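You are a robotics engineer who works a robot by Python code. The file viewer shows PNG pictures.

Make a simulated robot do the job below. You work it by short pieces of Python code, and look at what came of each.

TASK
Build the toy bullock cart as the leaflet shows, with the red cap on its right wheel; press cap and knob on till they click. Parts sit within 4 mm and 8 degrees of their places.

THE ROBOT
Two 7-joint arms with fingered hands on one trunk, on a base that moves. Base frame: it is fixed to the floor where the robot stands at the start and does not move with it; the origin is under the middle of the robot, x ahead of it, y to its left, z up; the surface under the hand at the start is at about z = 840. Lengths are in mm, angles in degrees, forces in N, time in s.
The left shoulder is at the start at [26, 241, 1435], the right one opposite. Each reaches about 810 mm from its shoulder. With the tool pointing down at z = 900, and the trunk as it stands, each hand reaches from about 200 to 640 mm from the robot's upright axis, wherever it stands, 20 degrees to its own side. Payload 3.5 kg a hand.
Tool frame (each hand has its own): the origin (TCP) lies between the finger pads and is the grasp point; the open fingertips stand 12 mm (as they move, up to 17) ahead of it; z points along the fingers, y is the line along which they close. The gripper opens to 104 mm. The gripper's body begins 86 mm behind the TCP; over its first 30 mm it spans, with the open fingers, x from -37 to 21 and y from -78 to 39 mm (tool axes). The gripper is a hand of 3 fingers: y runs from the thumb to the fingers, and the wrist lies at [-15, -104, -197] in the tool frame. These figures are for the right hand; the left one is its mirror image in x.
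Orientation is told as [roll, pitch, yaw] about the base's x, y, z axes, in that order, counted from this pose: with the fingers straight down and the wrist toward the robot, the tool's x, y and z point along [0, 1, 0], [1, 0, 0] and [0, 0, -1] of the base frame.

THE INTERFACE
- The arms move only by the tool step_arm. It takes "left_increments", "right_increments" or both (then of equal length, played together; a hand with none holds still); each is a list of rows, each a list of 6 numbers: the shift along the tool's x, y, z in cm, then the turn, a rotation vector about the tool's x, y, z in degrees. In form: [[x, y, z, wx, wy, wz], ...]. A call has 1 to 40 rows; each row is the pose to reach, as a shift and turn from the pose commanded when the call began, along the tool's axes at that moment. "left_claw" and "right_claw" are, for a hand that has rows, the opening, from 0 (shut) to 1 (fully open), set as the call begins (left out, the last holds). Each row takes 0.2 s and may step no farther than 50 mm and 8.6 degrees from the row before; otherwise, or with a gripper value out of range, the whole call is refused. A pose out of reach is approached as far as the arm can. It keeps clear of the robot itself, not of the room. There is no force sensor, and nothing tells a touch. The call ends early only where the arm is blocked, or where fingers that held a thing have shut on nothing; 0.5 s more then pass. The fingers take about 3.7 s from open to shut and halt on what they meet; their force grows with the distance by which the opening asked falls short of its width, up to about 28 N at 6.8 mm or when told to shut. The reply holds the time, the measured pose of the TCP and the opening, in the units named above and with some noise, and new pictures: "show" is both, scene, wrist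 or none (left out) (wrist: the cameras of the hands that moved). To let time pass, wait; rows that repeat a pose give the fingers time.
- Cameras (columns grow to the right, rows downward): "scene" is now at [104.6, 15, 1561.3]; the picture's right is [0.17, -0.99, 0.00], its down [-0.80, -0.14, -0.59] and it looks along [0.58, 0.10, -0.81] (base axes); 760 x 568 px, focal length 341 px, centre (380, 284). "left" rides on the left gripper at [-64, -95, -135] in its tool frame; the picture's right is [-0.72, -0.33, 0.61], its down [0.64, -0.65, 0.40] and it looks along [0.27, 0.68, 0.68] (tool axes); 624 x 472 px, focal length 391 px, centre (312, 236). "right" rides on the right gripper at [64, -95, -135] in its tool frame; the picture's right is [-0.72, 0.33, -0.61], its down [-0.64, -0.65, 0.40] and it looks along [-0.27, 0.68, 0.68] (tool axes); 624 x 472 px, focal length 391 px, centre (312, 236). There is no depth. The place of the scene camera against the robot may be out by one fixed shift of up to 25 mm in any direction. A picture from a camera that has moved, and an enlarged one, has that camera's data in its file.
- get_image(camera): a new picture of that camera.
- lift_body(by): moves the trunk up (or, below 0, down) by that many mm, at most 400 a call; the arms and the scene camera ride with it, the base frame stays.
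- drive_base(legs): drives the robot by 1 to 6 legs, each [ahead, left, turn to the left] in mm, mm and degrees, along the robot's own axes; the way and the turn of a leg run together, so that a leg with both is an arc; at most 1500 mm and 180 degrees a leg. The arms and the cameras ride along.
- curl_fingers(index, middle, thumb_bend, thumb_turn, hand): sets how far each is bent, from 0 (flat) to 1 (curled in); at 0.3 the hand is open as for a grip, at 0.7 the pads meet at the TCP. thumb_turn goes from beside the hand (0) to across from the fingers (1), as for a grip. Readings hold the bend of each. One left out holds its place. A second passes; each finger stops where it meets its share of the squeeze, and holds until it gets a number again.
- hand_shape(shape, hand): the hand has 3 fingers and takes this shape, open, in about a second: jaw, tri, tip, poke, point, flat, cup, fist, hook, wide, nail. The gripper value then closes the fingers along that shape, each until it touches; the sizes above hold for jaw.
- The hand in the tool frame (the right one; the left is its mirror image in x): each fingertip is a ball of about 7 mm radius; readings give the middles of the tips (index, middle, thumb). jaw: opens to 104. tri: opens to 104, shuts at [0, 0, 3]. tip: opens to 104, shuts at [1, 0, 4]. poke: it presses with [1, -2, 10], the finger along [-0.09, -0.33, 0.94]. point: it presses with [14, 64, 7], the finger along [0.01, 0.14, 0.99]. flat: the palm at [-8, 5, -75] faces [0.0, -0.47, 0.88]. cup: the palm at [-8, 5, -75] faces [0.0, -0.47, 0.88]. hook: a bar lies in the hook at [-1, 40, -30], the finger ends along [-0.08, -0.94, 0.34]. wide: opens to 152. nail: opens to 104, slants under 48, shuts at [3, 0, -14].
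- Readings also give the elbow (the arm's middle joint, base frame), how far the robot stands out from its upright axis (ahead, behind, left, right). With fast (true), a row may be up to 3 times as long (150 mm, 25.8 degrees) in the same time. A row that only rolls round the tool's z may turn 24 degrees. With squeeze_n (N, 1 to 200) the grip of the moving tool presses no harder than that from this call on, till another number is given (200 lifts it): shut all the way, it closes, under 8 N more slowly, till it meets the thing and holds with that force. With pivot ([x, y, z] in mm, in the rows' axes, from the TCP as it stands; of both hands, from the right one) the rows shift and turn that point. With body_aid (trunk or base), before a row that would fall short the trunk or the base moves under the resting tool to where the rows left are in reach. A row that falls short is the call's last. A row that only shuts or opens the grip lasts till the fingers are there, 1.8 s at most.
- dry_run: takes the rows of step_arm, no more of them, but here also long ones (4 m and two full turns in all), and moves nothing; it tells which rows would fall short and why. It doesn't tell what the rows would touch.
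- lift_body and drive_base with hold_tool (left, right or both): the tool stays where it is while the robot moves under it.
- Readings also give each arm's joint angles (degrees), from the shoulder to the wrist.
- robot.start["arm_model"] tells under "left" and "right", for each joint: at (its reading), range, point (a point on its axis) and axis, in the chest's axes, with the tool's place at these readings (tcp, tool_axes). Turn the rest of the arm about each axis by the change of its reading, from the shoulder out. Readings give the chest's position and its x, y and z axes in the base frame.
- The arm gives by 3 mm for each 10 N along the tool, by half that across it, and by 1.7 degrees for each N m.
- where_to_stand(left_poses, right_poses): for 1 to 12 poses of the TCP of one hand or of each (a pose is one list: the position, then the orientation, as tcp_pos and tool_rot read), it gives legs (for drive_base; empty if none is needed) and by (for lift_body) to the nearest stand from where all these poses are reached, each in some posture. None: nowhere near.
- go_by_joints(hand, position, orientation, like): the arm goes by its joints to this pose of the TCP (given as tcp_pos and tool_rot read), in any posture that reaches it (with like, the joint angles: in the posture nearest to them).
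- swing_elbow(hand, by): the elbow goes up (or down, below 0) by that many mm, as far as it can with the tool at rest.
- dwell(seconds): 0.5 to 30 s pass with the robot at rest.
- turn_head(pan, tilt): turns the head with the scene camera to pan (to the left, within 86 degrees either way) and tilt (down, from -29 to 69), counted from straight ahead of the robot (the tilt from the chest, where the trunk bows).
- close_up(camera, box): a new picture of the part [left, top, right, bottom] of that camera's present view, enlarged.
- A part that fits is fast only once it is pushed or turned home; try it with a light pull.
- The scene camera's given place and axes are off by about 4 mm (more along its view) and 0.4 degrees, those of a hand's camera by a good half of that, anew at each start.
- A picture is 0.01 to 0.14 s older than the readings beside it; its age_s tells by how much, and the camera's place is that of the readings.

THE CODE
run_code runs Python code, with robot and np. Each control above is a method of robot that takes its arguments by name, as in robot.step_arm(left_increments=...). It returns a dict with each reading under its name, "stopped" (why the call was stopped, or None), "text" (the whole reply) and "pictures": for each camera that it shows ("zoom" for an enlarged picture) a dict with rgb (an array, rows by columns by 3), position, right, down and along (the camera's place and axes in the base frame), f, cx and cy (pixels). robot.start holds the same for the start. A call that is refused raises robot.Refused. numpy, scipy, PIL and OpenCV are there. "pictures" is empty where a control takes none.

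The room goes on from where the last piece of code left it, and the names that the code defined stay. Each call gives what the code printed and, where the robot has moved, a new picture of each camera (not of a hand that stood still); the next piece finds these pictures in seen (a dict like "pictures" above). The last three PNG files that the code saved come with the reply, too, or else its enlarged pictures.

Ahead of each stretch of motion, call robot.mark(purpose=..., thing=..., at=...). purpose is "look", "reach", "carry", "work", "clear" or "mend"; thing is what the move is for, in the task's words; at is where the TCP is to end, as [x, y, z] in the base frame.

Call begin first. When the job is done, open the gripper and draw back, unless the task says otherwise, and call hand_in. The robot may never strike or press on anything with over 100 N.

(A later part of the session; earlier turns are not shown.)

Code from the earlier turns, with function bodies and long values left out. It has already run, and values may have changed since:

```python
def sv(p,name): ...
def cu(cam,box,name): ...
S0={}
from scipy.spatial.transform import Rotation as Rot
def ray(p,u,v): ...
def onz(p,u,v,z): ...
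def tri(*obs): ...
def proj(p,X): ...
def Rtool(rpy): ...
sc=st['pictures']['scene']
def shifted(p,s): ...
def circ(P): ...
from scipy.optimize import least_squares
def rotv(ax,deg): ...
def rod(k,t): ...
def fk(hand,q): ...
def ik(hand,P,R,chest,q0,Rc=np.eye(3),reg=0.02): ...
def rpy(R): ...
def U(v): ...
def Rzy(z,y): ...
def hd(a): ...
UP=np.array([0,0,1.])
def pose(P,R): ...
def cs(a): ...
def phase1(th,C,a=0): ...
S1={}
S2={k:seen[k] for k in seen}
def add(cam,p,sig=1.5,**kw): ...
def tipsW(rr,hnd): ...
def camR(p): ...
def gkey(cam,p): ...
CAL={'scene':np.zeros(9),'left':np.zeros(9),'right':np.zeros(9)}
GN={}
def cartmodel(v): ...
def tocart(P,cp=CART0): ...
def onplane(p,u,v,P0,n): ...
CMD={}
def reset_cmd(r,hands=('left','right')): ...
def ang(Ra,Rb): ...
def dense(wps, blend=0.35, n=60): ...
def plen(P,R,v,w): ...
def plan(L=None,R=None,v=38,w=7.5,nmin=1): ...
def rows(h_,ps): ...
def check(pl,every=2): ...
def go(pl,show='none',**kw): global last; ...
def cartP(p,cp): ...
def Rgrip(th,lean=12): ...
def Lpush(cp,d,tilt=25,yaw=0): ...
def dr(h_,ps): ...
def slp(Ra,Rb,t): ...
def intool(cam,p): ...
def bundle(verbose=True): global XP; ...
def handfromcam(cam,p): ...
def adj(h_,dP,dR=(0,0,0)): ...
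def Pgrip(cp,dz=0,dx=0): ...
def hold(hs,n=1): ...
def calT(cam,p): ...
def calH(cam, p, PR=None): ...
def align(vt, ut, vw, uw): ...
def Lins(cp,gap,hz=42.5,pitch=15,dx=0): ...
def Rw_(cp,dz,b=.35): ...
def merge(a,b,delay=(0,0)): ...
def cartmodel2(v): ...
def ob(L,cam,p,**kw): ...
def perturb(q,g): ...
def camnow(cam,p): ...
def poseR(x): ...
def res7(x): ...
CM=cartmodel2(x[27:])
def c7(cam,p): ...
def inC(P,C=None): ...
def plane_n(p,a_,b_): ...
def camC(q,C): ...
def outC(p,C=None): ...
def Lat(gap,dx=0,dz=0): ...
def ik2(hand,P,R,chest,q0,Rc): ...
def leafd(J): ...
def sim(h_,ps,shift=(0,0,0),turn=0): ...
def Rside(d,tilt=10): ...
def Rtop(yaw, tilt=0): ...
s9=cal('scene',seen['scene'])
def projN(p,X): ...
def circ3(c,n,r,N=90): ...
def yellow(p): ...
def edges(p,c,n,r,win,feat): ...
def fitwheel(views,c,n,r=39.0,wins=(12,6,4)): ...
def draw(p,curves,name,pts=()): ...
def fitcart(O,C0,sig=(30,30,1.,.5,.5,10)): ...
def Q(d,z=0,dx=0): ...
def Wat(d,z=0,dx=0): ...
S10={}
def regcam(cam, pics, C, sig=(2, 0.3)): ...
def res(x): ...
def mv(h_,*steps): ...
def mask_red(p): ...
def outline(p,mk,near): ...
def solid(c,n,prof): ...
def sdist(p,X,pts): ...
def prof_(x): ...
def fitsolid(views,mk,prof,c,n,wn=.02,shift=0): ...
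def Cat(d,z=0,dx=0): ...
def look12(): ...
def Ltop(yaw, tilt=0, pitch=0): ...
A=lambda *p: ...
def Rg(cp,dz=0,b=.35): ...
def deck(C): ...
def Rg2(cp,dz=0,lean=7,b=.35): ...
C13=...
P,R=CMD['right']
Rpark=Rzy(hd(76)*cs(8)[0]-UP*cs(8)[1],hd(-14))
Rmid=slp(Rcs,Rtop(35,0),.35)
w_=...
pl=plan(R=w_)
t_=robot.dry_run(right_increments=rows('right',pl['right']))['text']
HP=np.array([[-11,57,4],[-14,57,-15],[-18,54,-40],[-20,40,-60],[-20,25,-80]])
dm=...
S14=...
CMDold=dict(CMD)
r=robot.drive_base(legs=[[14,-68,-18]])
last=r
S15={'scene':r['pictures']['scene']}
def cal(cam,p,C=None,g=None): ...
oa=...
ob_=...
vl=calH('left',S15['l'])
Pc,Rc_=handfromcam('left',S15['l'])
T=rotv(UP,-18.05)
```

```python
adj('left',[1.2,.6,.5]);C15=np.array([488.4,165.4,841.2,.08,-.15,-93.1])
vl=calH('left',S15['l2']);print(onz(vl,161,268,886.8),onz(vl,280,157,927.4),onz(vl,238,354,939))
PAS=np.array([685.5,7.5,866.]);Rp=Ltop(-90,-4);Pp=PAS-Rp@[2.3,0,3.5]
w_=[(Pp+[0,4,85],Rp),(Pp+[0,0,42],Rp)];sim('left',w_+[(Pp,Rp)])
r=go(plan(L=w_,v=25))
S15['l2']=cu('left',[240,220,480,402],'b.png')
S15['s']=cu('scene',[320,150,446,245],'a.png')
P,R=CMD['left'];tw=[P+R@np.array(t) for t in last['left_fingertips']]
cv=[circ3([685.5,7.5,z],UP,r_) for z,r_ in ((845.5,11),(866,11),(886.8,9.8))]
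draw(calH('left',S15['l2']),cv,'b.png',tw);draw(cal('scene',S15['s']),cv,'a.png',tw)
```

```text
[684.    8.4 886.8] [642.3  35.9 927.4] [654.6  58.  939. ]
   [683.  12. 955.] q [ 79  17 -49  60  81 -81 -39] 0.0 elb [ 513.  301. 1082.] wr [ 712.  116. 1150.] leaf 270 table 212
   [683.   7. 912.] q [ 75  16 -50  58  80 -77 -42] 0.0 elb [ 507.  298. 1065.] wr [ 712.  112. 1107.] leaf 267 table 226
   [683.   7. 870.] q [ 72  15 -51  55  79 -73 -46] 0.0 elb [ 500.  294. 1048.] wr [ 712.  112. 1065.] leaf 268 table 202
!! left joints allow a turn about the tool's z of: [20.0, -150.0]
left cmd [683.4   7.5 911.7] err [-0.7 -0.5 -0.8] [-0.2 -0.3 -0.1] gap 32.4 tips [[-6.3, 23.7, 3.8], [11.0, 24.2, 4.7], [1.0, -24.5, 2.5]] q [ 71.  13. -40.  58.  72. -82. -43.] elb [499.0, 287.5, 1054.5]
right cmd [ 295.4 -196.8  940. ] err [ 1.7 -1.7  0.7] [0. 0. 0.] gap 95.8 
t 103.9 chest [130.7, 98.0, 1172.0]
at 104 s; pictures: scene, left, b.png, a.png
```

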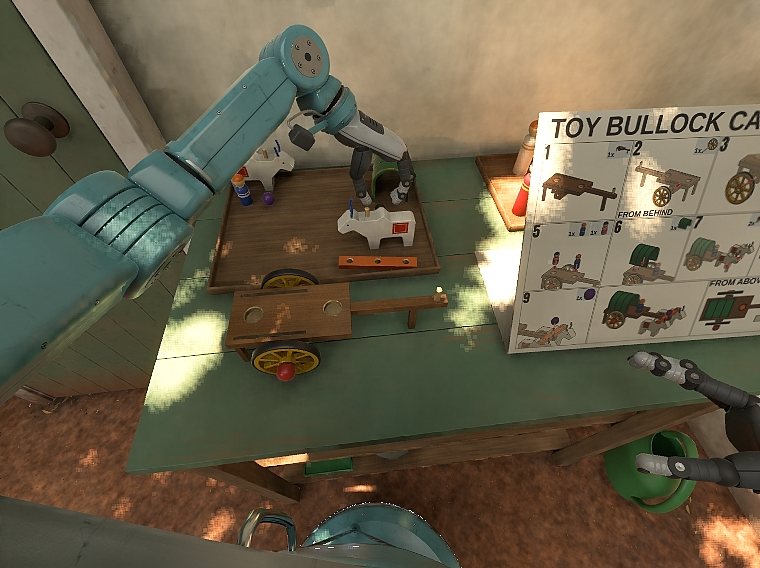

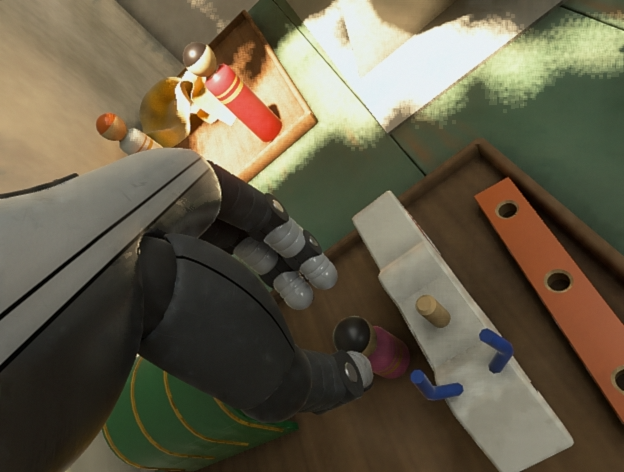

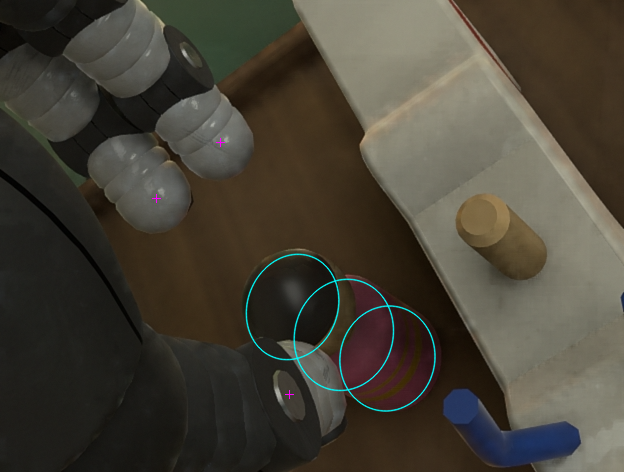

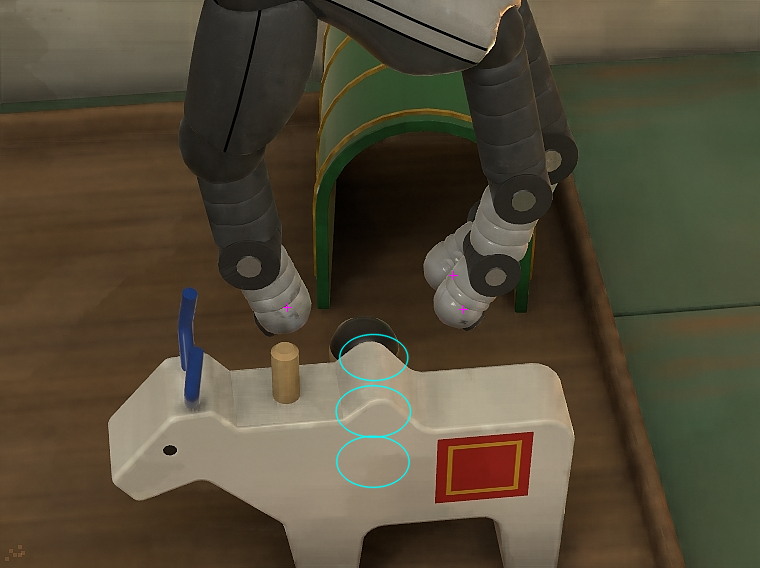

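```python
Pp=Pp+[-.5,-.3,-1.5]
r=go(plan(L=[(Pp,Rp)],v=16),left_claw=0.30)
r=go(hold(['left']),left_claw=0,squeeze_n=8)
S15['l2']=cu('left',[240,220,480,402],'b.png')
```

```text
!! left joints allow a turn about the tool's z of: [20.0, -150.0]
left cmd [682.9   7.2 868.2] err [-0.  -0.6  0. ] [-0.1 -0.3 -0.1] gap 31.3 tips [[-5.9, 23.0, 3.9], [9.6, 23.1, 4.3], [0.2, -23.3, 3.0]] q [ 68.  12. -41.  55.  71. -78. -48.] elb [491.8, 279.8, 1034.9]
right cmd [ 295.4 -196.8  940. ] err [ 1.7 -1.6  0.7] [0. 0. 0.] gap 95.8 
t 105.5 chest [130.7, 98.1, 1172.0]
!! left joints allow a turn about the tool's z of: [20.0, -150.0]
left cmd [682.9   7.2 868.2] err [ 0.1 -0.5  0.3] [-0.2 -0.3 -0.1] gap 16.6 tips [[-5.9, 16.8, 4.4], [11.8, 14.8, 3.4], [-0.7, -14.6, 2.2]] q [ 68.  12. -41.  55.  71. -78. -48.] elb [493.0, 283.4, 1031.6]
right cmd [ 295.4 -196.8  940. ] err [ 1.7 -1.7  0.7] [0. 0. 0.] gap 95.8 
t 106.8 chest [130.6, 98.1, 1172.0]
at 107 s; pictures: scene, left, b.png
```

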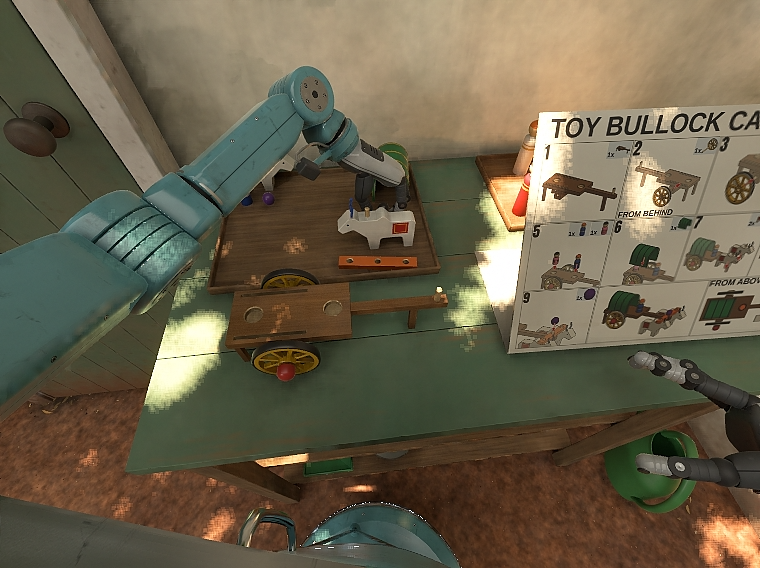

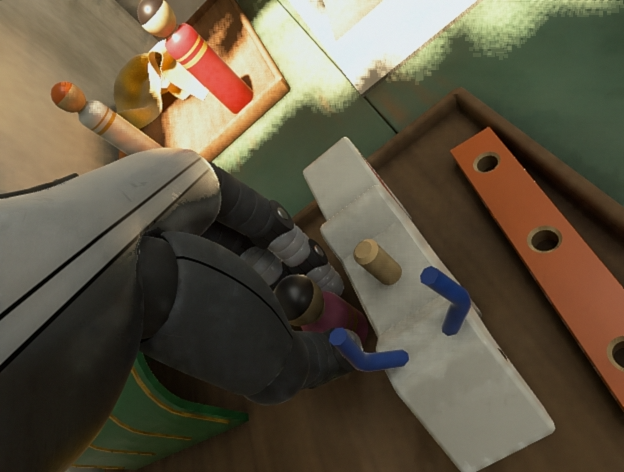

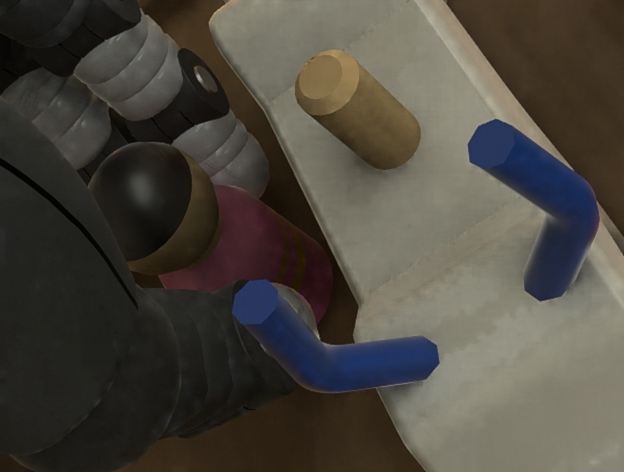

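```python
P,R=CMD['left'];FB=R.T@(np.array([685,7,845.3])-P)
Rs=rotv(UP,-22)@R;seat=outC(CM['seatR'],C15);Ps=seat-Rs@FB
w_=[(P+[3,0,60],R),(P+[5,45,108],R),(Ps+[40,-25,55],Rs),(Ps+[0,0,10],Rs)];sim('left',w_+[(Ps-[0,0,8],Rs)])
pl=plan(L=w_,v=30);t_=robot.dry_run(left_increments=rows('left',pl['left']))['text'];print(t_)
print([np.round(p_+R_@FB).tolist() for p_,R_ in pl['left']])
if t_.startswith('every'):
    robot.mark(purpose='carry',thing='passenger',at=(Ps-[0,0,8]).tolist())
    r=go(pl)
    S16={}
    S16['l']=cu('left',[230,210,530,437],'b.png')
    S16['s']=cu('scene',[200,255,335,356],'a.png')
    S16['r']=cu('right',[0,330,180,466],'c.png')
```

```text
[686.   7. 928.] q [ 74  15 -44  58  75 -82 -42] 0.0 elb [ 506.  289. 1064.] wr [ 715.  112. 1124.] leaf 267 table 197
   [688.  52. 976.] q [ 81  25 -52  65  88 -82 -38] 0.0 elb [ 518.  338. 1096.] wr [ 717.  157. 1172.] leaf 275 table 230
   [529. 182. 984.] q [ 74  59 -56 111 111 -81 -43] 0.0 elb [ 459.  502. 1108.] wr [ 594.  268. 1179.] leaf 323 table 254
   [489. 207. 939.] q [ 65  68 -58 122 109 -73 -45] 0.0 elb [ 424.  539. 1105.] wr [ 555.  293. 1134.] leaf 403 table 294
   [489. 207. 921.] q [ 63  67 -59 121 107 -71 -47] 0.0 elb [ 423.  539. 1100.] wr [ 555.  293. 1116.] leaf 417 table 277
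every row is in reach
left fingertips at the last pose, as now bent (base frame): [[476.0, 192.0, 936.0], [492.0, 188.0, 934.0], [493.0, 219.0, 936.0]]
[[686.0, 7.0, 859.0], [687.0, 7.0, 887.0], [688.0, 16.0, 914.0], [689.0, 34.0, 935.0], [679.0, 55.0, 948.0], [660.0, 75.0, 954.0], [639.0, 93.0, 956.0], [617.0, 111.0, 957.0], [595.0, 128.0, 958.0], [573.0, 146.0, 959.0], [551.0, 163.0, 958.0], [530.0, 180.0, 953.0], [510.0, 193.0, 938.0], [497.0, 201.0, 923.0], [490.0, 206.0, 916.0]]
!! left joints allow a turn about the tool's z of: [160.0, -50.0]
left cmd [488.7 206.5 938.8] err [-0.7 -2.7 -0.7] [-0.1  0.1  0.2] gap 17.4 tips [[-6.2, 16.1, 2.8], [11.8, 14.8, 3.4], [-0.8, -15.0, 2.8]] q [ 42.  53. -26. 121.  98. -91. -40.] elb [414.5, 501.4, 1024.3]
right cmd [ 295.4 -196.8  940. ] err [ 1.8 -1.8  0.6] [0. 0. 0.] gap 95.8 
t 110.3 chest [130.9, 97.9, 1171.6]
at 110 s; pictures: scene, left, b.png, a.png, c.png
```

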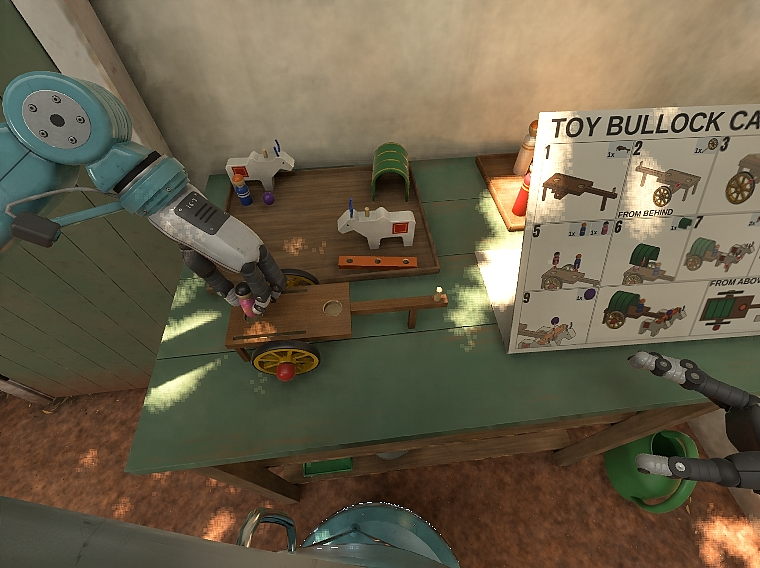

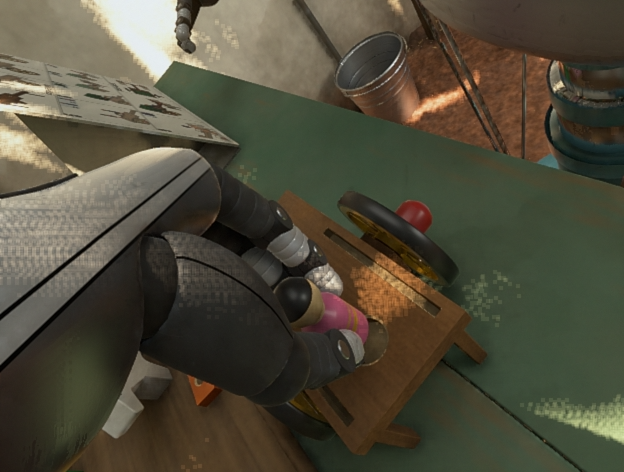

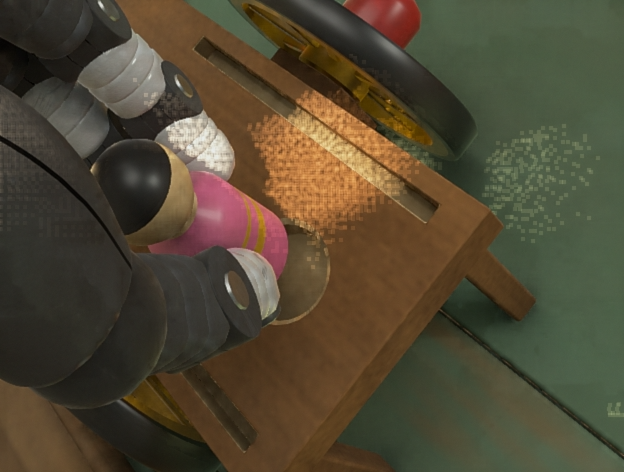

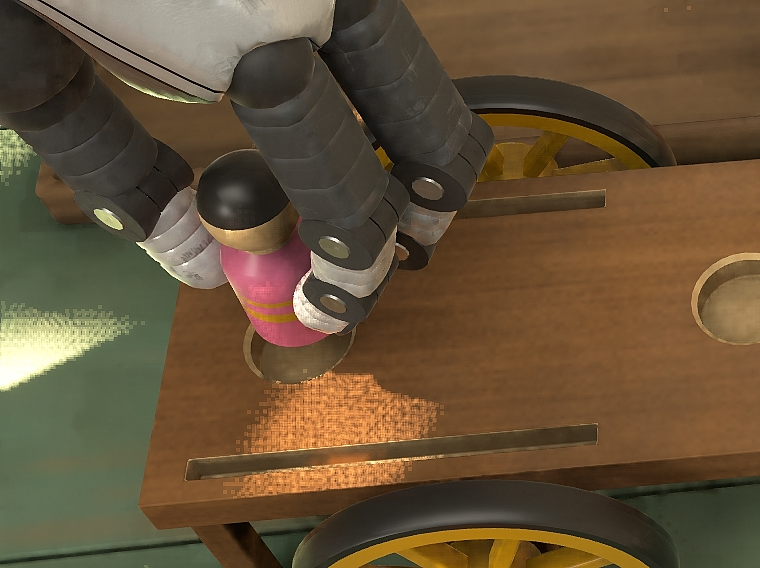

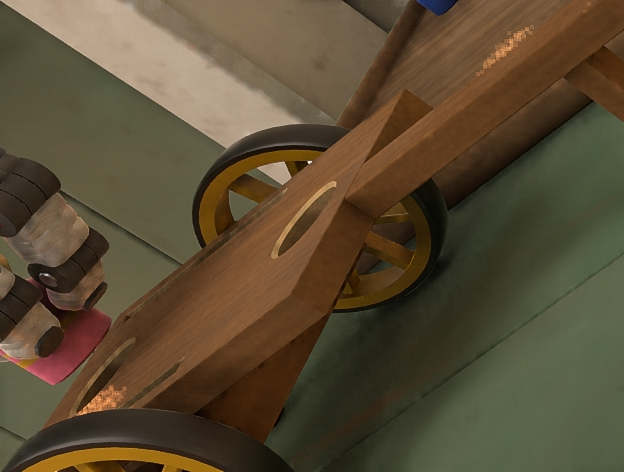

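```python
gS=regcam('scene',[(S16['s'],dict(slRr=(189,460),slRro=(184,481),slRf=(598,423),slRfo=(599,443),slLf=(606,189),slLfi=(606,206),dRR=(140,507)))],C15,(3,.2))
gL=regcam('left',[(S16['l'],dict(slRfo=(205,37),slRf=(193,49),slRro=(439,206),slRr=(426,222),dRR=(490,209),slLri=(258,437),slLr=(246,453)))],C15,(3,.3))
gR=regcam('right',[(S16['r'],dict(seatR=(104,377),seatF=(305,219),dFL=(407,88),dFR=(291,291),dRL=(121,313)))],C15,(3,.3))
vs,vl,vr=perturb(cal('scene',S16['s']),gS),perturb(calH('left',S16['l']),gL),perturb(calH('right',S16['r']),gR)
def fitring(obs,c0,r_,n=UP):
    def res(x): return np.concatenate([sdist(v,circ3(x[:3],n,r_),np.array(p_,float)) for v,p_ in obs]+[(x-c0)*.03])
    s=least_squares(res,np.array(c0,float));return s.x,s.fun[:-3].round(2).tolist()
P,R=CMD['left']
b_,e_=fitring([(vs,[(256,333),(270,343),(290,347),(312,343),(327,335)]),(vl,[(282,225),(288,243),(284,268)]),(vr,[(54,385),(110,318),(88,356)])],P+R@FB,10.7)
hd_=tri((vs,248,200),(vl,143,192));print('base-seat',b_-seat,e_,'head-base',hd_[0]-b_,hd_[1])
```

```text
reg scene [-0.29, -0.47, -0.3, -0.05, 0.0, 0.1] res [-0.6, -0.4, 0.8, -0.2, 1.3, -0.2, -0.3, 0.5, 0.1, 0.1, -0.4, 0.6, -0.5, -0.3]
reg left [1.73, -2.31, -0.39, -0.18, -0.25, -0.33] res [-1.2, -0.2, 0.1, 1.4, 1.6, -1.1, -0.0, 1.5, -1.1, -0.5, 1.8, -1.6, -0.9, 1.1]
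reg right [0.78, -2.21, -0.51, 0.01, -0.29, 0.12] res [-0.5, -1.5, 0.5, -0.3, -0.3, 0.0, 1.0, 0.4, -0.6, 1.1]
base-seat [ 1.1 -3.4 10.5] [0.39, 0.04, -0.07, -0.09, -0.13, -0.13, -0.27, -0.52, 0.28, 0.02, 0.49] head-base [-0.2 -1.1 41. ] [0.3, 0.3]
at 110 s; pictures: none, as the robot has not moved
```

```python
adj('left',[.3,-2.2,-.4])
d_=np.array([-1.1,3.4,0])
r=go(mv('left',d_*.6-2*UP,d_-5*UP,d_-8.5*UP,d_-11.5*UP,d_-14.5*UP,d_-17*UP))
S16['s']=cu('scene',[200,255,335,356],'a.png')
S16['r']=cu('right',[0,330,180,466],'c.png')
S16['d']=cu('scene',[205,130,325,220],'b.png')
```

```text
!! left joints allow a turn about the tool's z of: [160.0, -50.0]
left cmd [487.9 207.7 921.4] err [-2.   0.2  0.6] [0.1 0.2 0.2] gap 15.2 tips [[-6.2, 15.5, 3.8], [10.9, 15.2, 4.0], [-0.4, -15.2, 3.3]] q [ 39.  54. -26. 121.  97. -90. -42.] elb [405.4, 508.5, 1020.3]
right cmd [ 295.4 -196.8  940. ] err [ 1.8 -1.7  0.7] [0. 0. 0.] gap 95.8 
t 112.0 chest [130.7, 98.0, 1171.6]
at 112 s; pictures: scene, left, a.png, c.png, b.png
```

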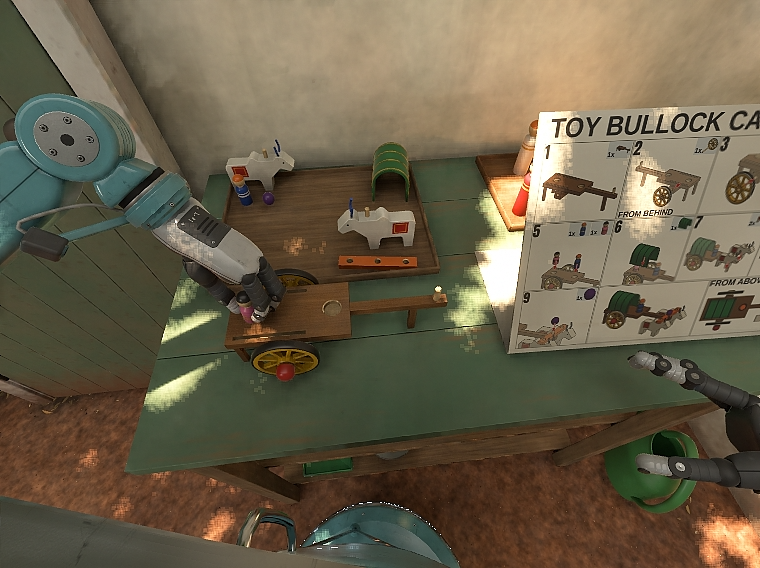

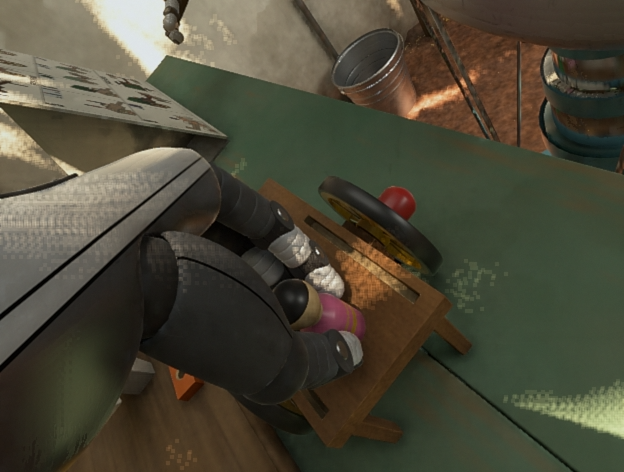

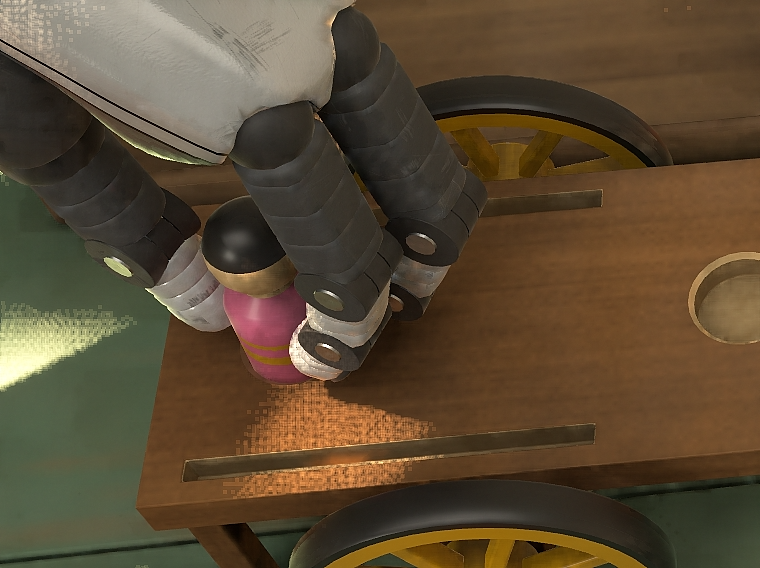

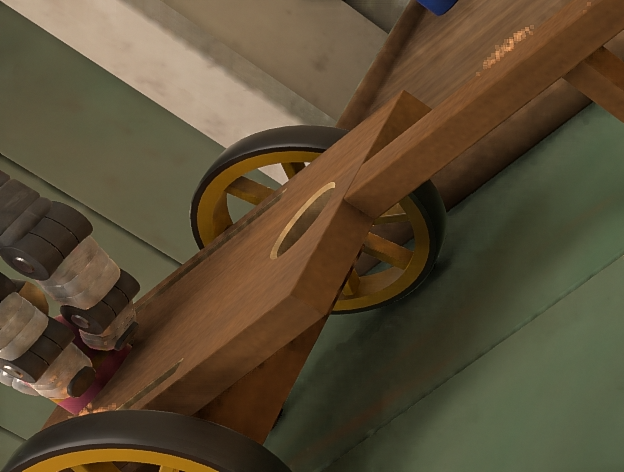

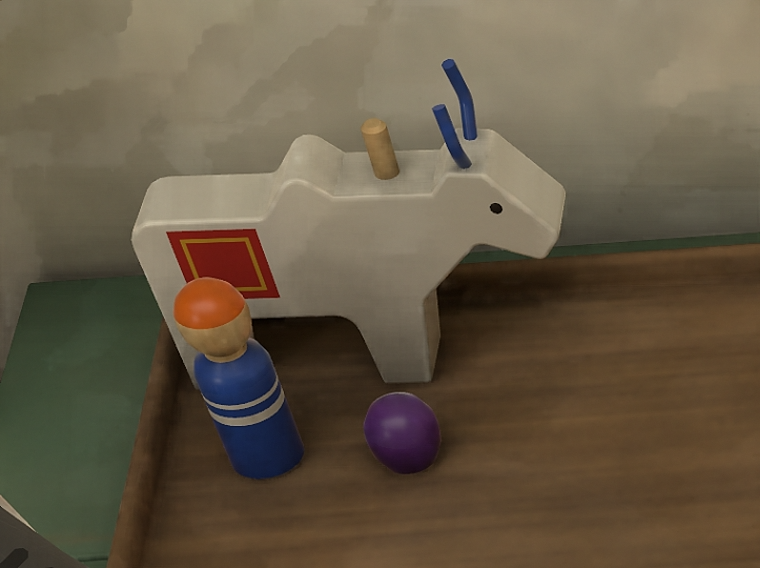

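```python
vd=perturb(cal('scene',S16['d']),gS);print('head',tri((vd,214,317),(cal('scene',S10['t']),192,219),(cal('left',S0['b1l']),255,304)),onz(vd,214,317,896))
DRV=np.array([790,252,872.]);Rd=Ltop(-95,12);Pd=DRV-Rd@[2.3,0,3.5]
P,R=CMD['left']
w_=[(P+[0,0,48],R),(P+[60,10,68],R),(Pd+[-35,0,95],Rd),(Pd+[-3,0,48],Rd)];sim('left',w_+[(Pd,Rd)])
pl=plan(L=w_,v=36);pl['left']=[CMD['left']]*3+pl['left'];t_=robot.dry_run(left_increments=rows('left',pl['left']))['text'];print(t_)
print([np.round(p_).tolist() for p_,R_ in pl['left']])
if t_.startswith('every'):
    robot.mark(purpose='reach',thing='driver',at=Pd.tolist())
    r=go(pl,left_claw=0.30)
    S17={}
    S17['l']=cu('left',[240,220,480,402],'b.png')
    S17['s']=cu('scene',[195,120,321,215],'a.png')
    S17['c']=cu('scene',[220,255,370,367],'c.png')
    P,R=CMD['left'];tw=[P+R@np.array(t) for t in last['left_fingertips']]
    cv=[circ3([790,252,z],UP,r_) for z,r_ in ((845.5,11),(872,11),(896,10))]
    draw(calH('left',S17['l']),cv,'b.png',tw);draw(cal('scene',S17['s']),cv,'a.png',tw)
```

```text
head (array([789.7, 252.5, 896.4]), [0.5, 0.3, 0.4]) [791.2 252.7 896. ]
   [488. 208. 969.] q [ 58  64 -41 122 108 -82 -40] 0.0 elb [ 426.  530. 1085.] wr [ 554.  294. 1165.] leaf 420 table 245
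   [548. 218. 989.] q [ 75  63 -56 107 115 -84 -50] 0.0 elb [ 447.  519. 1119.] wr [ 614.  304. 1185.] leaf 427 table 294
   [752. 252. 970.] q [ 81  52 -59  68 103 -76 -70] 0.0 elb [ 483.  471. 1121.] wr [ 735.  359. 1166.] leaf 448 table 304
   [784. 252. 923.] q [ 80  45 -60  52 103 -75 -81] 0.0 elb [ 498.  435. 1107.] wr [ 767.  359. 1119.] leaf 509 table 274
   [787. 252. 875.] q [ 76  42 -60  46 103 -71 -87] 0.0 elb [ 498.  422. 1089.] wr [ 770.  359. 1071.] leaf 518 table 232
every row is in reach
left fingertips at the last pose, as now bent (base frame): [[776.0, 238.0, 918.0], [792.0, 238.0, 922.0], [785.0, 269.0, 921.0]]
[[488.0, 208.0, 921.0], [488.0, 208.0, 921.0], [488.0, 208.0, 921.0], [488.0, 208.0, 939.0], [497.0, 209.0, 970.0], [528.0, 214.0, 983.0], [562.0, 220.0, 986.0], [596.0, 226.0, 985.0], [629.0, 232.0, 982.0], [663.0, 237.0, 978.0], [697.0, 243.0, 975.0], [731.0, 248.0, 969.0], [761.0, 252.0, 956.0], [777.0, 252.0, 934.0], [784.0, 252.0, 923.0]]
STOPPED stopped in row 15 (left hand): the arm was blocked; the commanded pose is now the measured one
!! left joints allow a turn about the tool's z of: [30.0, -230.0]
!! stopped in row 15 (left hand): the arm was blocked; the commanded pose is now the measured one
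left cmd [784.  252.3 922.9] err [-18.    0.4  26.3] [-0.3  0.1 -0.4] gap 30.4 tips [[-5.4, 23.0, 3.8], [10.9, 22.7, 4.0], [-0.6, -23.6, 3.2]] q [ 69.  40. -29.  61.  82. -89. -75.] elb [489.7, 428.8, 1070.2]
right cmd [ 295.4 -196.8  940. ] err [ 0.1 -0.4  1.3] [-0.1 -0.1  0. ] gap 95.8 
t 116.3 chest [128.4, 99.4, 1171.5]
at 116 s; pictures: scene, left, c.png, b.png, a.png
```

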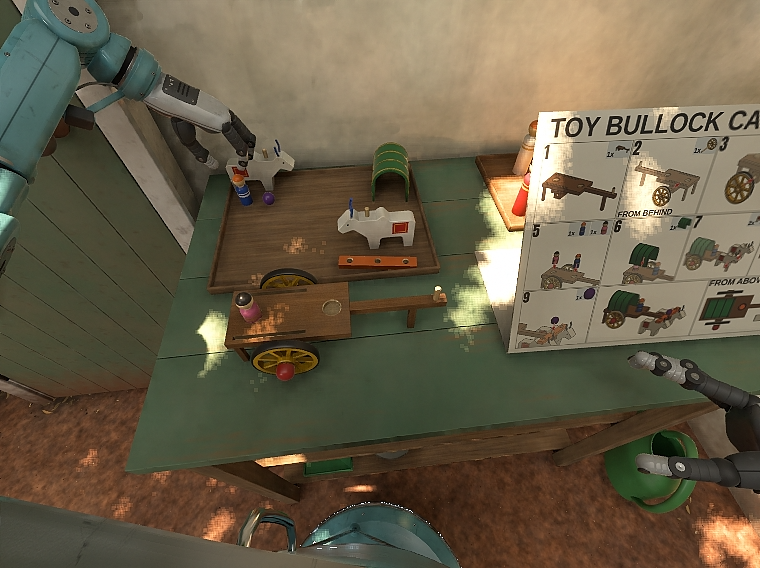

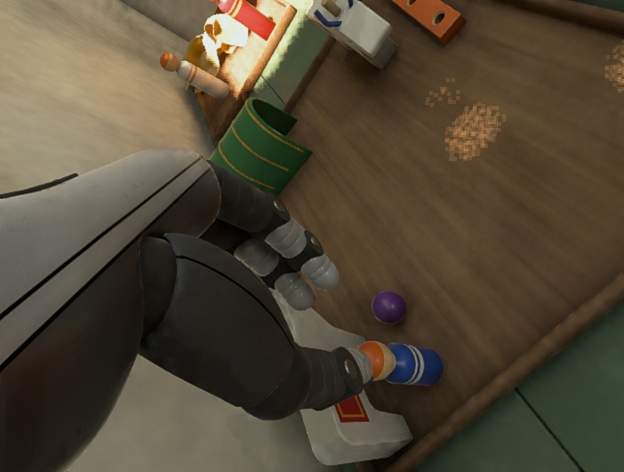

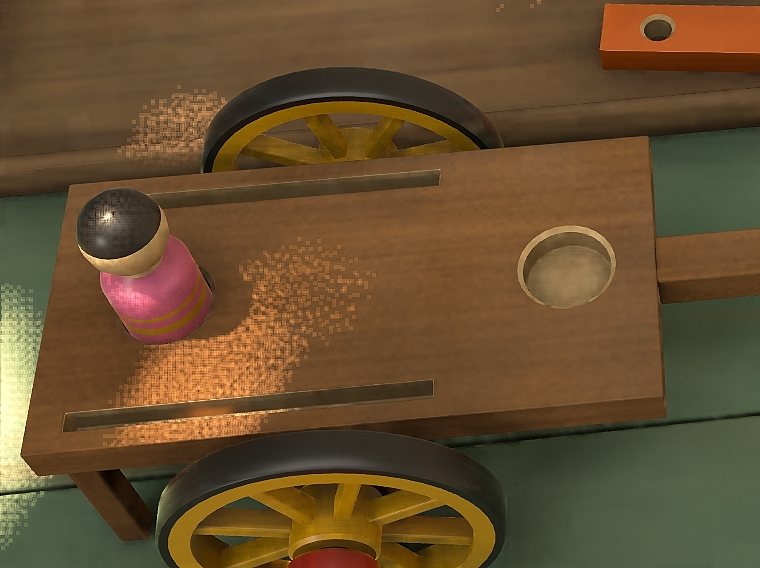

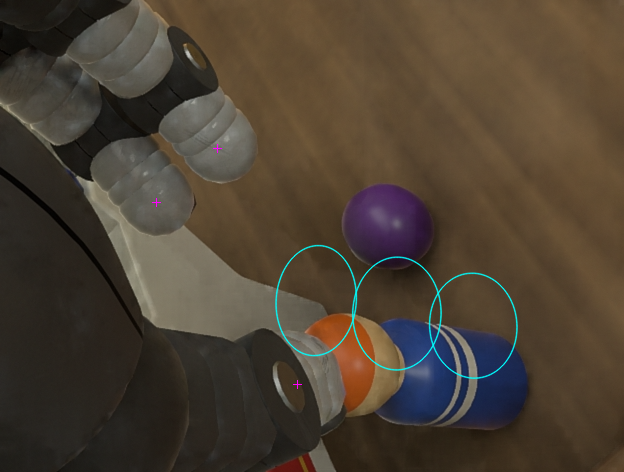

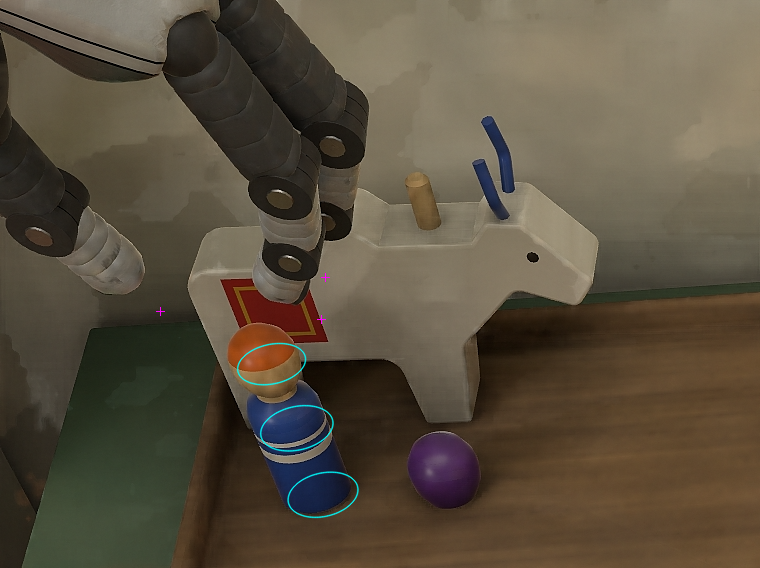

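```python
reset_cmd(last,['left'])
def vline(*obs):
    A=[];b=[]
    for p,u,v in obs:
        o,d=ray(p,u,v);n=U([-d[1],d[0]]);A.append(n);b.append(n@o[:2])
    x=np.linalg.lstsq(np.array(A),np.array(b),rcond=None)[0];return x,(np.array(A)@x-b).round(1)
s0_,s1_,s2_=cal('scene',sc),cal('scene',S1['scene']),cal('scene',S2['scene']);l0,l1=cal('left',robot.start['pictures']['left']),cal('left',S1['l'])
print('frame left edge',vline((s0_,213,0),(s1_,261,0),(s2_,236,0),(s9,297,0),(l1,146,0),(cal('left',S2['left']),147,0)))
print('frame right edge',vline((s0_,243,0),(s1_,283,0),(s2_,263,0),(s9,326,0),(l1,214,0),(cal('left',S2['left']),242,0)))
ch=np.array(last['chest position']);Rc=np.array(last['chest axes']).T
print((Rc@fk('left',last['left_joint angles'])[2].T).T+ch)
cu('scene',[0,0,280,210],'a.png');sv(robot.get_image(camera='right')['pictures']['right'],'b.png')
```

```text
frame left edge (array([824.4, 425.1]), array([-13.9,  10.1,   1.9,   8.8,  -3.3,  -4. ]))
frame right edge (array([824.9, 379.7]), array([-3.2,  2.5, -1.7,  6.1, -9.8,  6.1]))
[[ 201.   258.2 1168.4]
 [ 221.7  321.9 1168.5]
 [ 296.8  358.6 1133.7]
 [ 487.8  427.8 1069.6]
 [ 580.2  418.7 1081.5]
 [ 748.9  360.6 1145. ]
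 [ 754.7  326.7 1102.1]]
at 116 s; pictures: a.png, b.png
```

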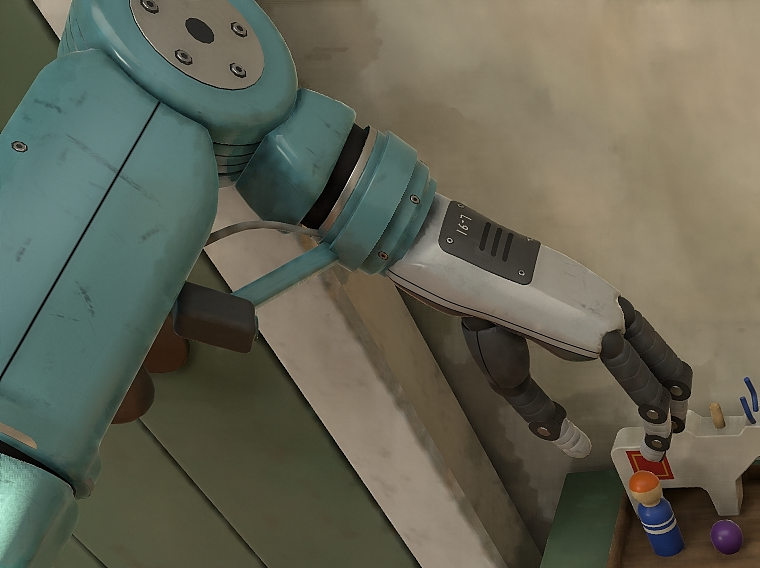

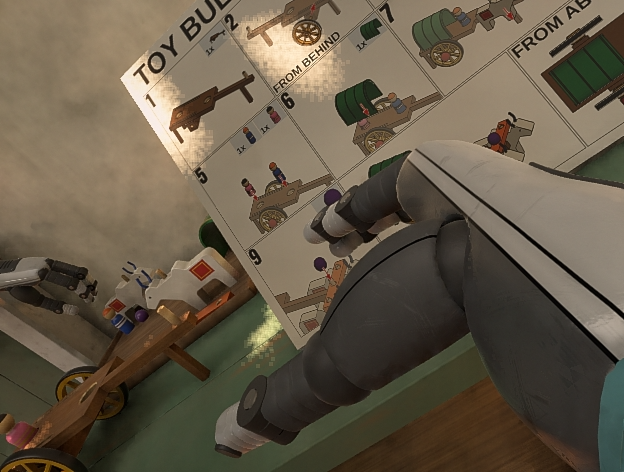

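```python
DRV=np.array([790,252.4,871.]);Rd=Ltop(-82,18);Pd=DRV-Rd@[2.3,0,3.5]
w_=[(Pd+[-10,0,62],Rd),(Pd+[-2,0,42],Rd)];sim('left',w_+[(Pd,Rd)])
robot.mark(purpose='reach',thing='driver',at=Pd.tolist())
r=go(plan(L=w_,v=18,w=5))
S17['l']=cu('left',[240,220,480,402],'b.png')
S17['s']=cu('scene',[195,120,321,215],'a.png')
P,R=CMD['left'];tw=[P+R@np.array(t) for t in last['left_fingertips']]
cv=[circ3([790,252.4,z],UP,r_) for z,r_ in ((845.5,11),(872,11),(896,10))]
draw(calH('left',S17['l']),cv,'b.png',tw+[[781,209.3,856]]);draw(cal('scene',S17['s']),cv,'a.png',tw+[[781,209.3,856]])
```

```text
[777. 252. 936.] q [ 62  46 -33  74  77 -73 -59] 0.0 elb [ 468.  457. 1055.] wr [ 716.  349. 1128.] leaf 498 table 238
   [785. 252. 916.] q [ 62  44 -33  71  77 -71 -62] 0.0 elb [ 469.  450. 1050.] wr [ 724.  349. 1108.] leaf 499 table 230
   [787. 252. 874.] q [ 58  42 -34  67  77 -67 -66] 0.0 elb [ 465.  444. 1035.] wr [ 726.  349. 1066.] leaf 502 table 206
!! left joints allow a turn about the tool's z of: [50.0, -210.0]
left cmd [784.8 251.9 915.6] err [ 0.9 -0.4 -0.8] [ 0.3 -0.1 -0.1] gap 30.4 tips [[-5.4, 23.0, 3.8], [10.9, 22.7, 4.0], [-0.6, -23.6, 3.2]] q [ 60.  42. -28.  71.  73. -74. -63.] elb [468.1, 439.0, 1038.3]
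right cmd [ 295.4 -196.8  940. ] err [ 0.8 -0.7  0.8] [0. 0. 0.] gap 95.8 
t 117.8 chest [130.2, 98.5, 1172.2]
at 118 s; pictures: scene, left, b.png, a.png
```

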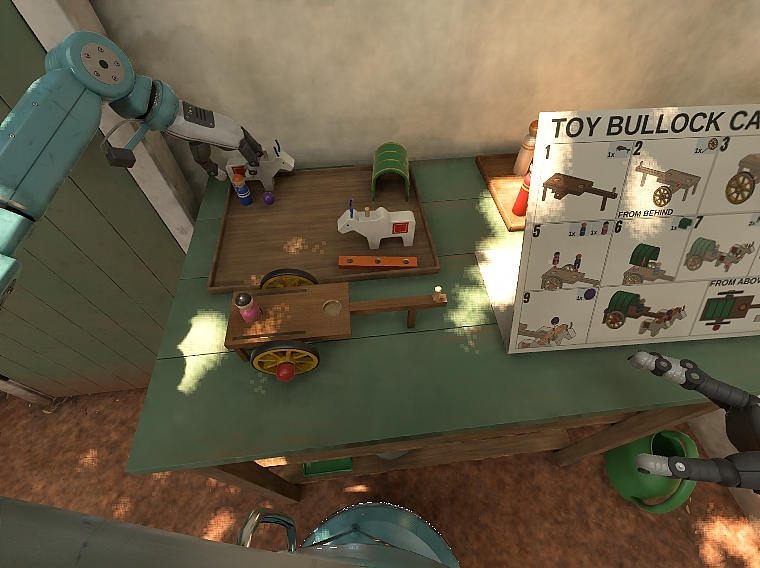

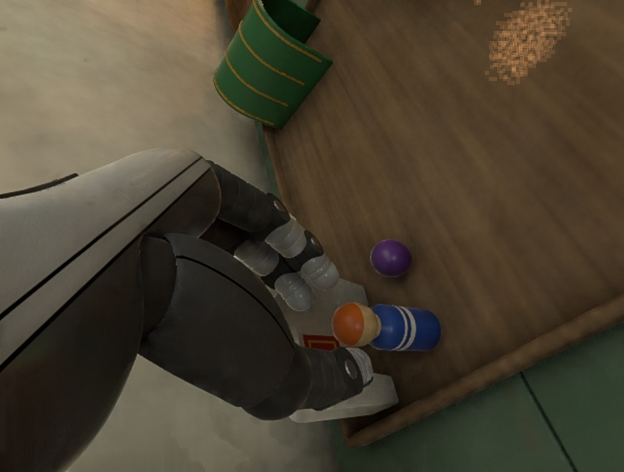

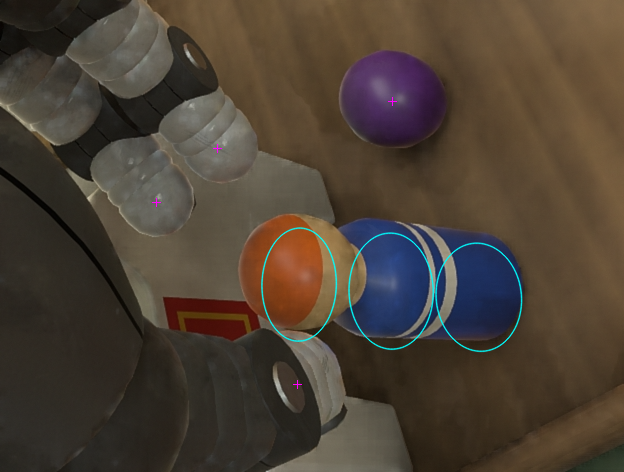

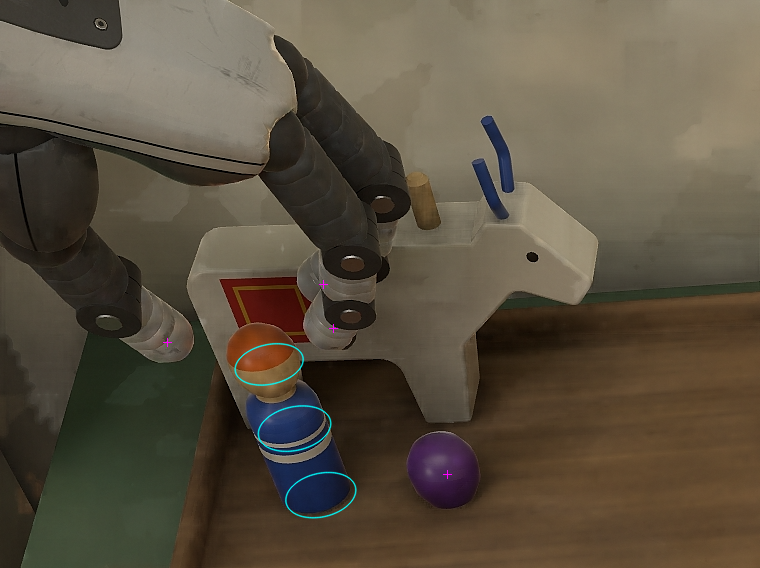

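```python
print(onz(calH('left',S17['l']),298,271,896.4))
Pd2=Pd+[-2.6,-1.0,0]
r=go(plan(L=[(Pd2,Rd)],v=15))
r=go(hold(['left']),left_claw=0,squeeze_n=7)
S17['l']=cu('left',[240,220,480,402],'b.png')
S17['s']=cu('scene',[195,120,321,215],'a.png')
```

```text
[788.4 250.8 896.4]
!! left joints allow a turn about the tool's z of: [50.0, -210.0]
left cmd [784.2 250.9 873.6] err [-0.7  1.2 -0.8] [ 0.1 -0.1 -0.2] gap 30.4 tips [[-5.4, 23.0, 3.8], [10.9, 22.7, 4.0], [-0.6, -23.6, 3.2]] q [ 56.  41. -28.  69.  73. -70. -66.] elb [462.6, 440.4, 1023.9]
right cmd [ 295.4 -196.8  940. ] err [ 0.7 -0.8  0.8] [0. 0. 0.] gap 95.8 
t 119.2 chest [130.2, 98.4, 1172.2]
!! left joints allow a turn about the tool's z of: [50.0, -210.0]
left cmd [784.2 250.9 873.6] err [-0.7  1.3 -0.5] [ 0.2 -0.1 -0.2] gap 15.3 tips [[-6.6, 14.8, 3.9], [11.7, 15.0, 4.1], [0.2, -15.7, 2.5]] q [ 56.  41. -28.  69.  73. -70. -66.] elb [462.6, 440.4, 1023.9]
right cmd [ 295.4 -196.8  940. ] err [ 0.8 -0.8  0.8] [0. 0. 0.] gap 95.8 
t 120.5 chest [130.2, 98.4, 1172.2]
at 121 s; pictures: scene, left, b.png, a.png
```

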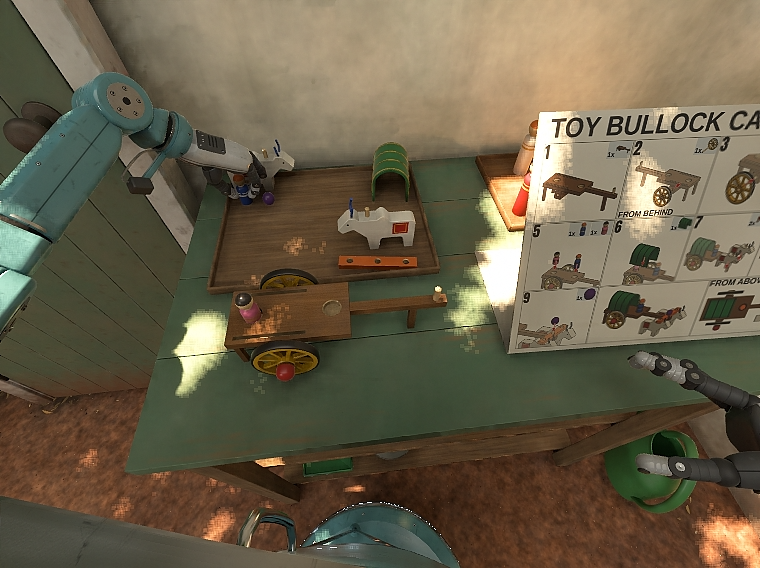

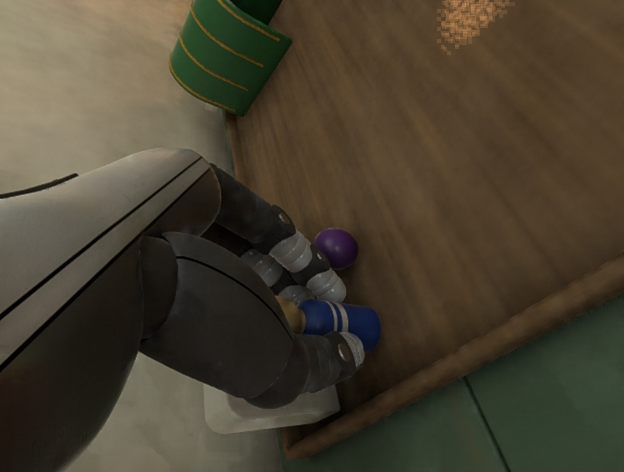

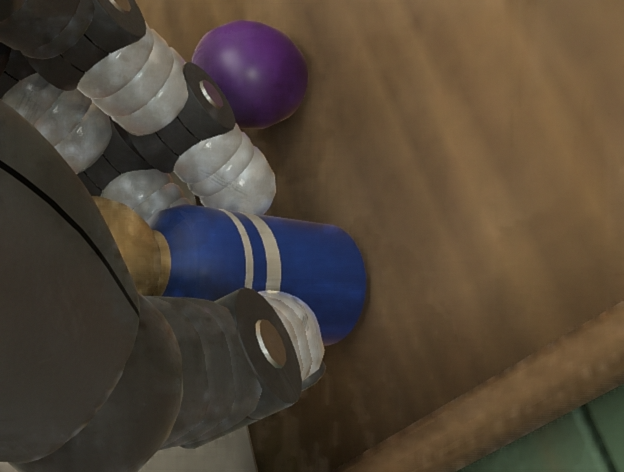

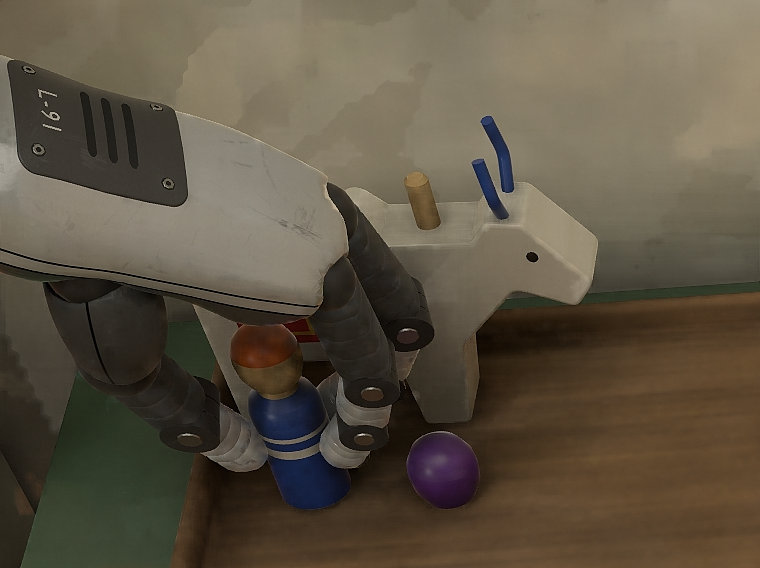

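```python
vs=cal('scene',S17['c'])
C15=fitcart([(vs,dict(dRL=(70,184),dRR=(21,455),dFL=(649,136),dFR=(665,397),seatF=(566,267),slRr=(65,413),slRro=(62,432),slLf=(440,169),slLfi=(440,185),slRf=(434,380),slRfo=(434,397)))],C15,sig=(30,30,.7,.3,.5,10))
P,R=CMD['left'];FB=R.T@(np.array([788,251.3,845.8])-P)
Rs=rotv(UP,-42)@R;seat=outC(CM['seatF'],C15);Ps=seat-Rs@FB
w_=[(P+[-6,0,45],R),(P+[-60,-20,95],R),(Ps+[45,10,50],Rs),(Ps+[0,0,10],Rs)];sim('left',w_+[(Ps-[0,0,8],Rs)])
pl=plan(L=w_,v=32);t_=robot.dry_run(left_increments=rows('left',pl['left']))['text'];print(t_)
print([np.round(p_+R_@FB).tolist() for p_,R_ in pl['left']]);print(max((p_+R_@[15,-104,-197])[0] for p_,R_ in pl['left']))
if t_.startswith('every'):
    robot.mark(purpose='carry',thing='driver',at=(Ps-[0,0,7]).tolist())
    r=go(pl)
    S16['l']=cu('left',[230,210,530,437],'b.png')
    S16['s']=cu('scene',[250,245,385,346],'a.png')
    S16['r']=cu('right',[0,310,180,446],'c.png')
```

```text
cart [489.05, 167.0, 841.29, 0.2, -0.13, -92.89] rms 0.44
   [778. 251. 919.] q [ 58  43 -27  74  73 -74 -61] 0.0 elb [ 466.  447. 1039.] wr [ 717.  348. 1111.] leaf 498 table 202
   [724. 231. 969.] q [ 56  48 -26  93  74 -79 -46] 0.0 elb [ 454.  472. 1044.] wr [ 663.  328. 1161.] leaf 465 table 222
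   [528. 118. 984.] q [ 59  47 -39 121  92 -82 -51] 0.0 elb [ 461.  463. 1047.] wr [ 547.  230. 1176.] leaf 359 table 233
   [483. 108. 944.] q [ 52  48 -42 130  84 -76 -46] 0.0 elb [ 445.  471. 1027.] wr [ 502.  220. 1136.] leaf 347 table 220
   [483. 108. 926.] q [ 50  48 -43 129  82 -74 -48] 0.0 elb [ 438.  474. 1020.] wr [ 502.  220. 1118.] leaf 344 table 209
every row is in reach
left fingertips at the last pose, as now bent (base frame): [[471.0, 99.0, 938.0], [484.0, 89.0, 943.0], [492.0, 120.0, 941.0]]
[[786.0, 251.0, 862.0], [778.0, 249.0, 892.0], [757.0, 242.0, 914.0], [733.0, 232.0, 932.0], [706.0, 217.0, 940.0], [678.0, 202.0, 944.0], [651.0, 186.0, 947.0], [623.0, 170.0, 949.0], [596.0, 153.0, 951.0], [568.0, 138.0, 952.0], [540.0, 122.0, 951.0], [513.0, 111.0, 940.0], [495.0, 107.0, 924.0], [486.0, 105.0, 916.0]]
721.436831450319
!! left joints allow a turn about the tool's z of: [210.0, -30.0]
left cmd [482.6 107.7 944.1] err [-0.4 -1.5  1.4] [-0.2  0.1 -0.1] gap 13.7 tips [[-5.6, 13.0, 4.5], [12.5, 15.1, 4.4], [0.2, -15.7, 2.5]] q [ 46.  42. -34. 130.  82. -84. -46.] elb [435.5, 451.7, 994.5]
right cmd [ 295.4 -196.8  940. ] err [ 0.8 -0.7  0.8] [0. 0. 0.] gap 95.8 
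t 123.8 chest [130.2, 98.4, 1172.2]
at 124 s; pictures: scene, left, b.png, a.png, c.png
```

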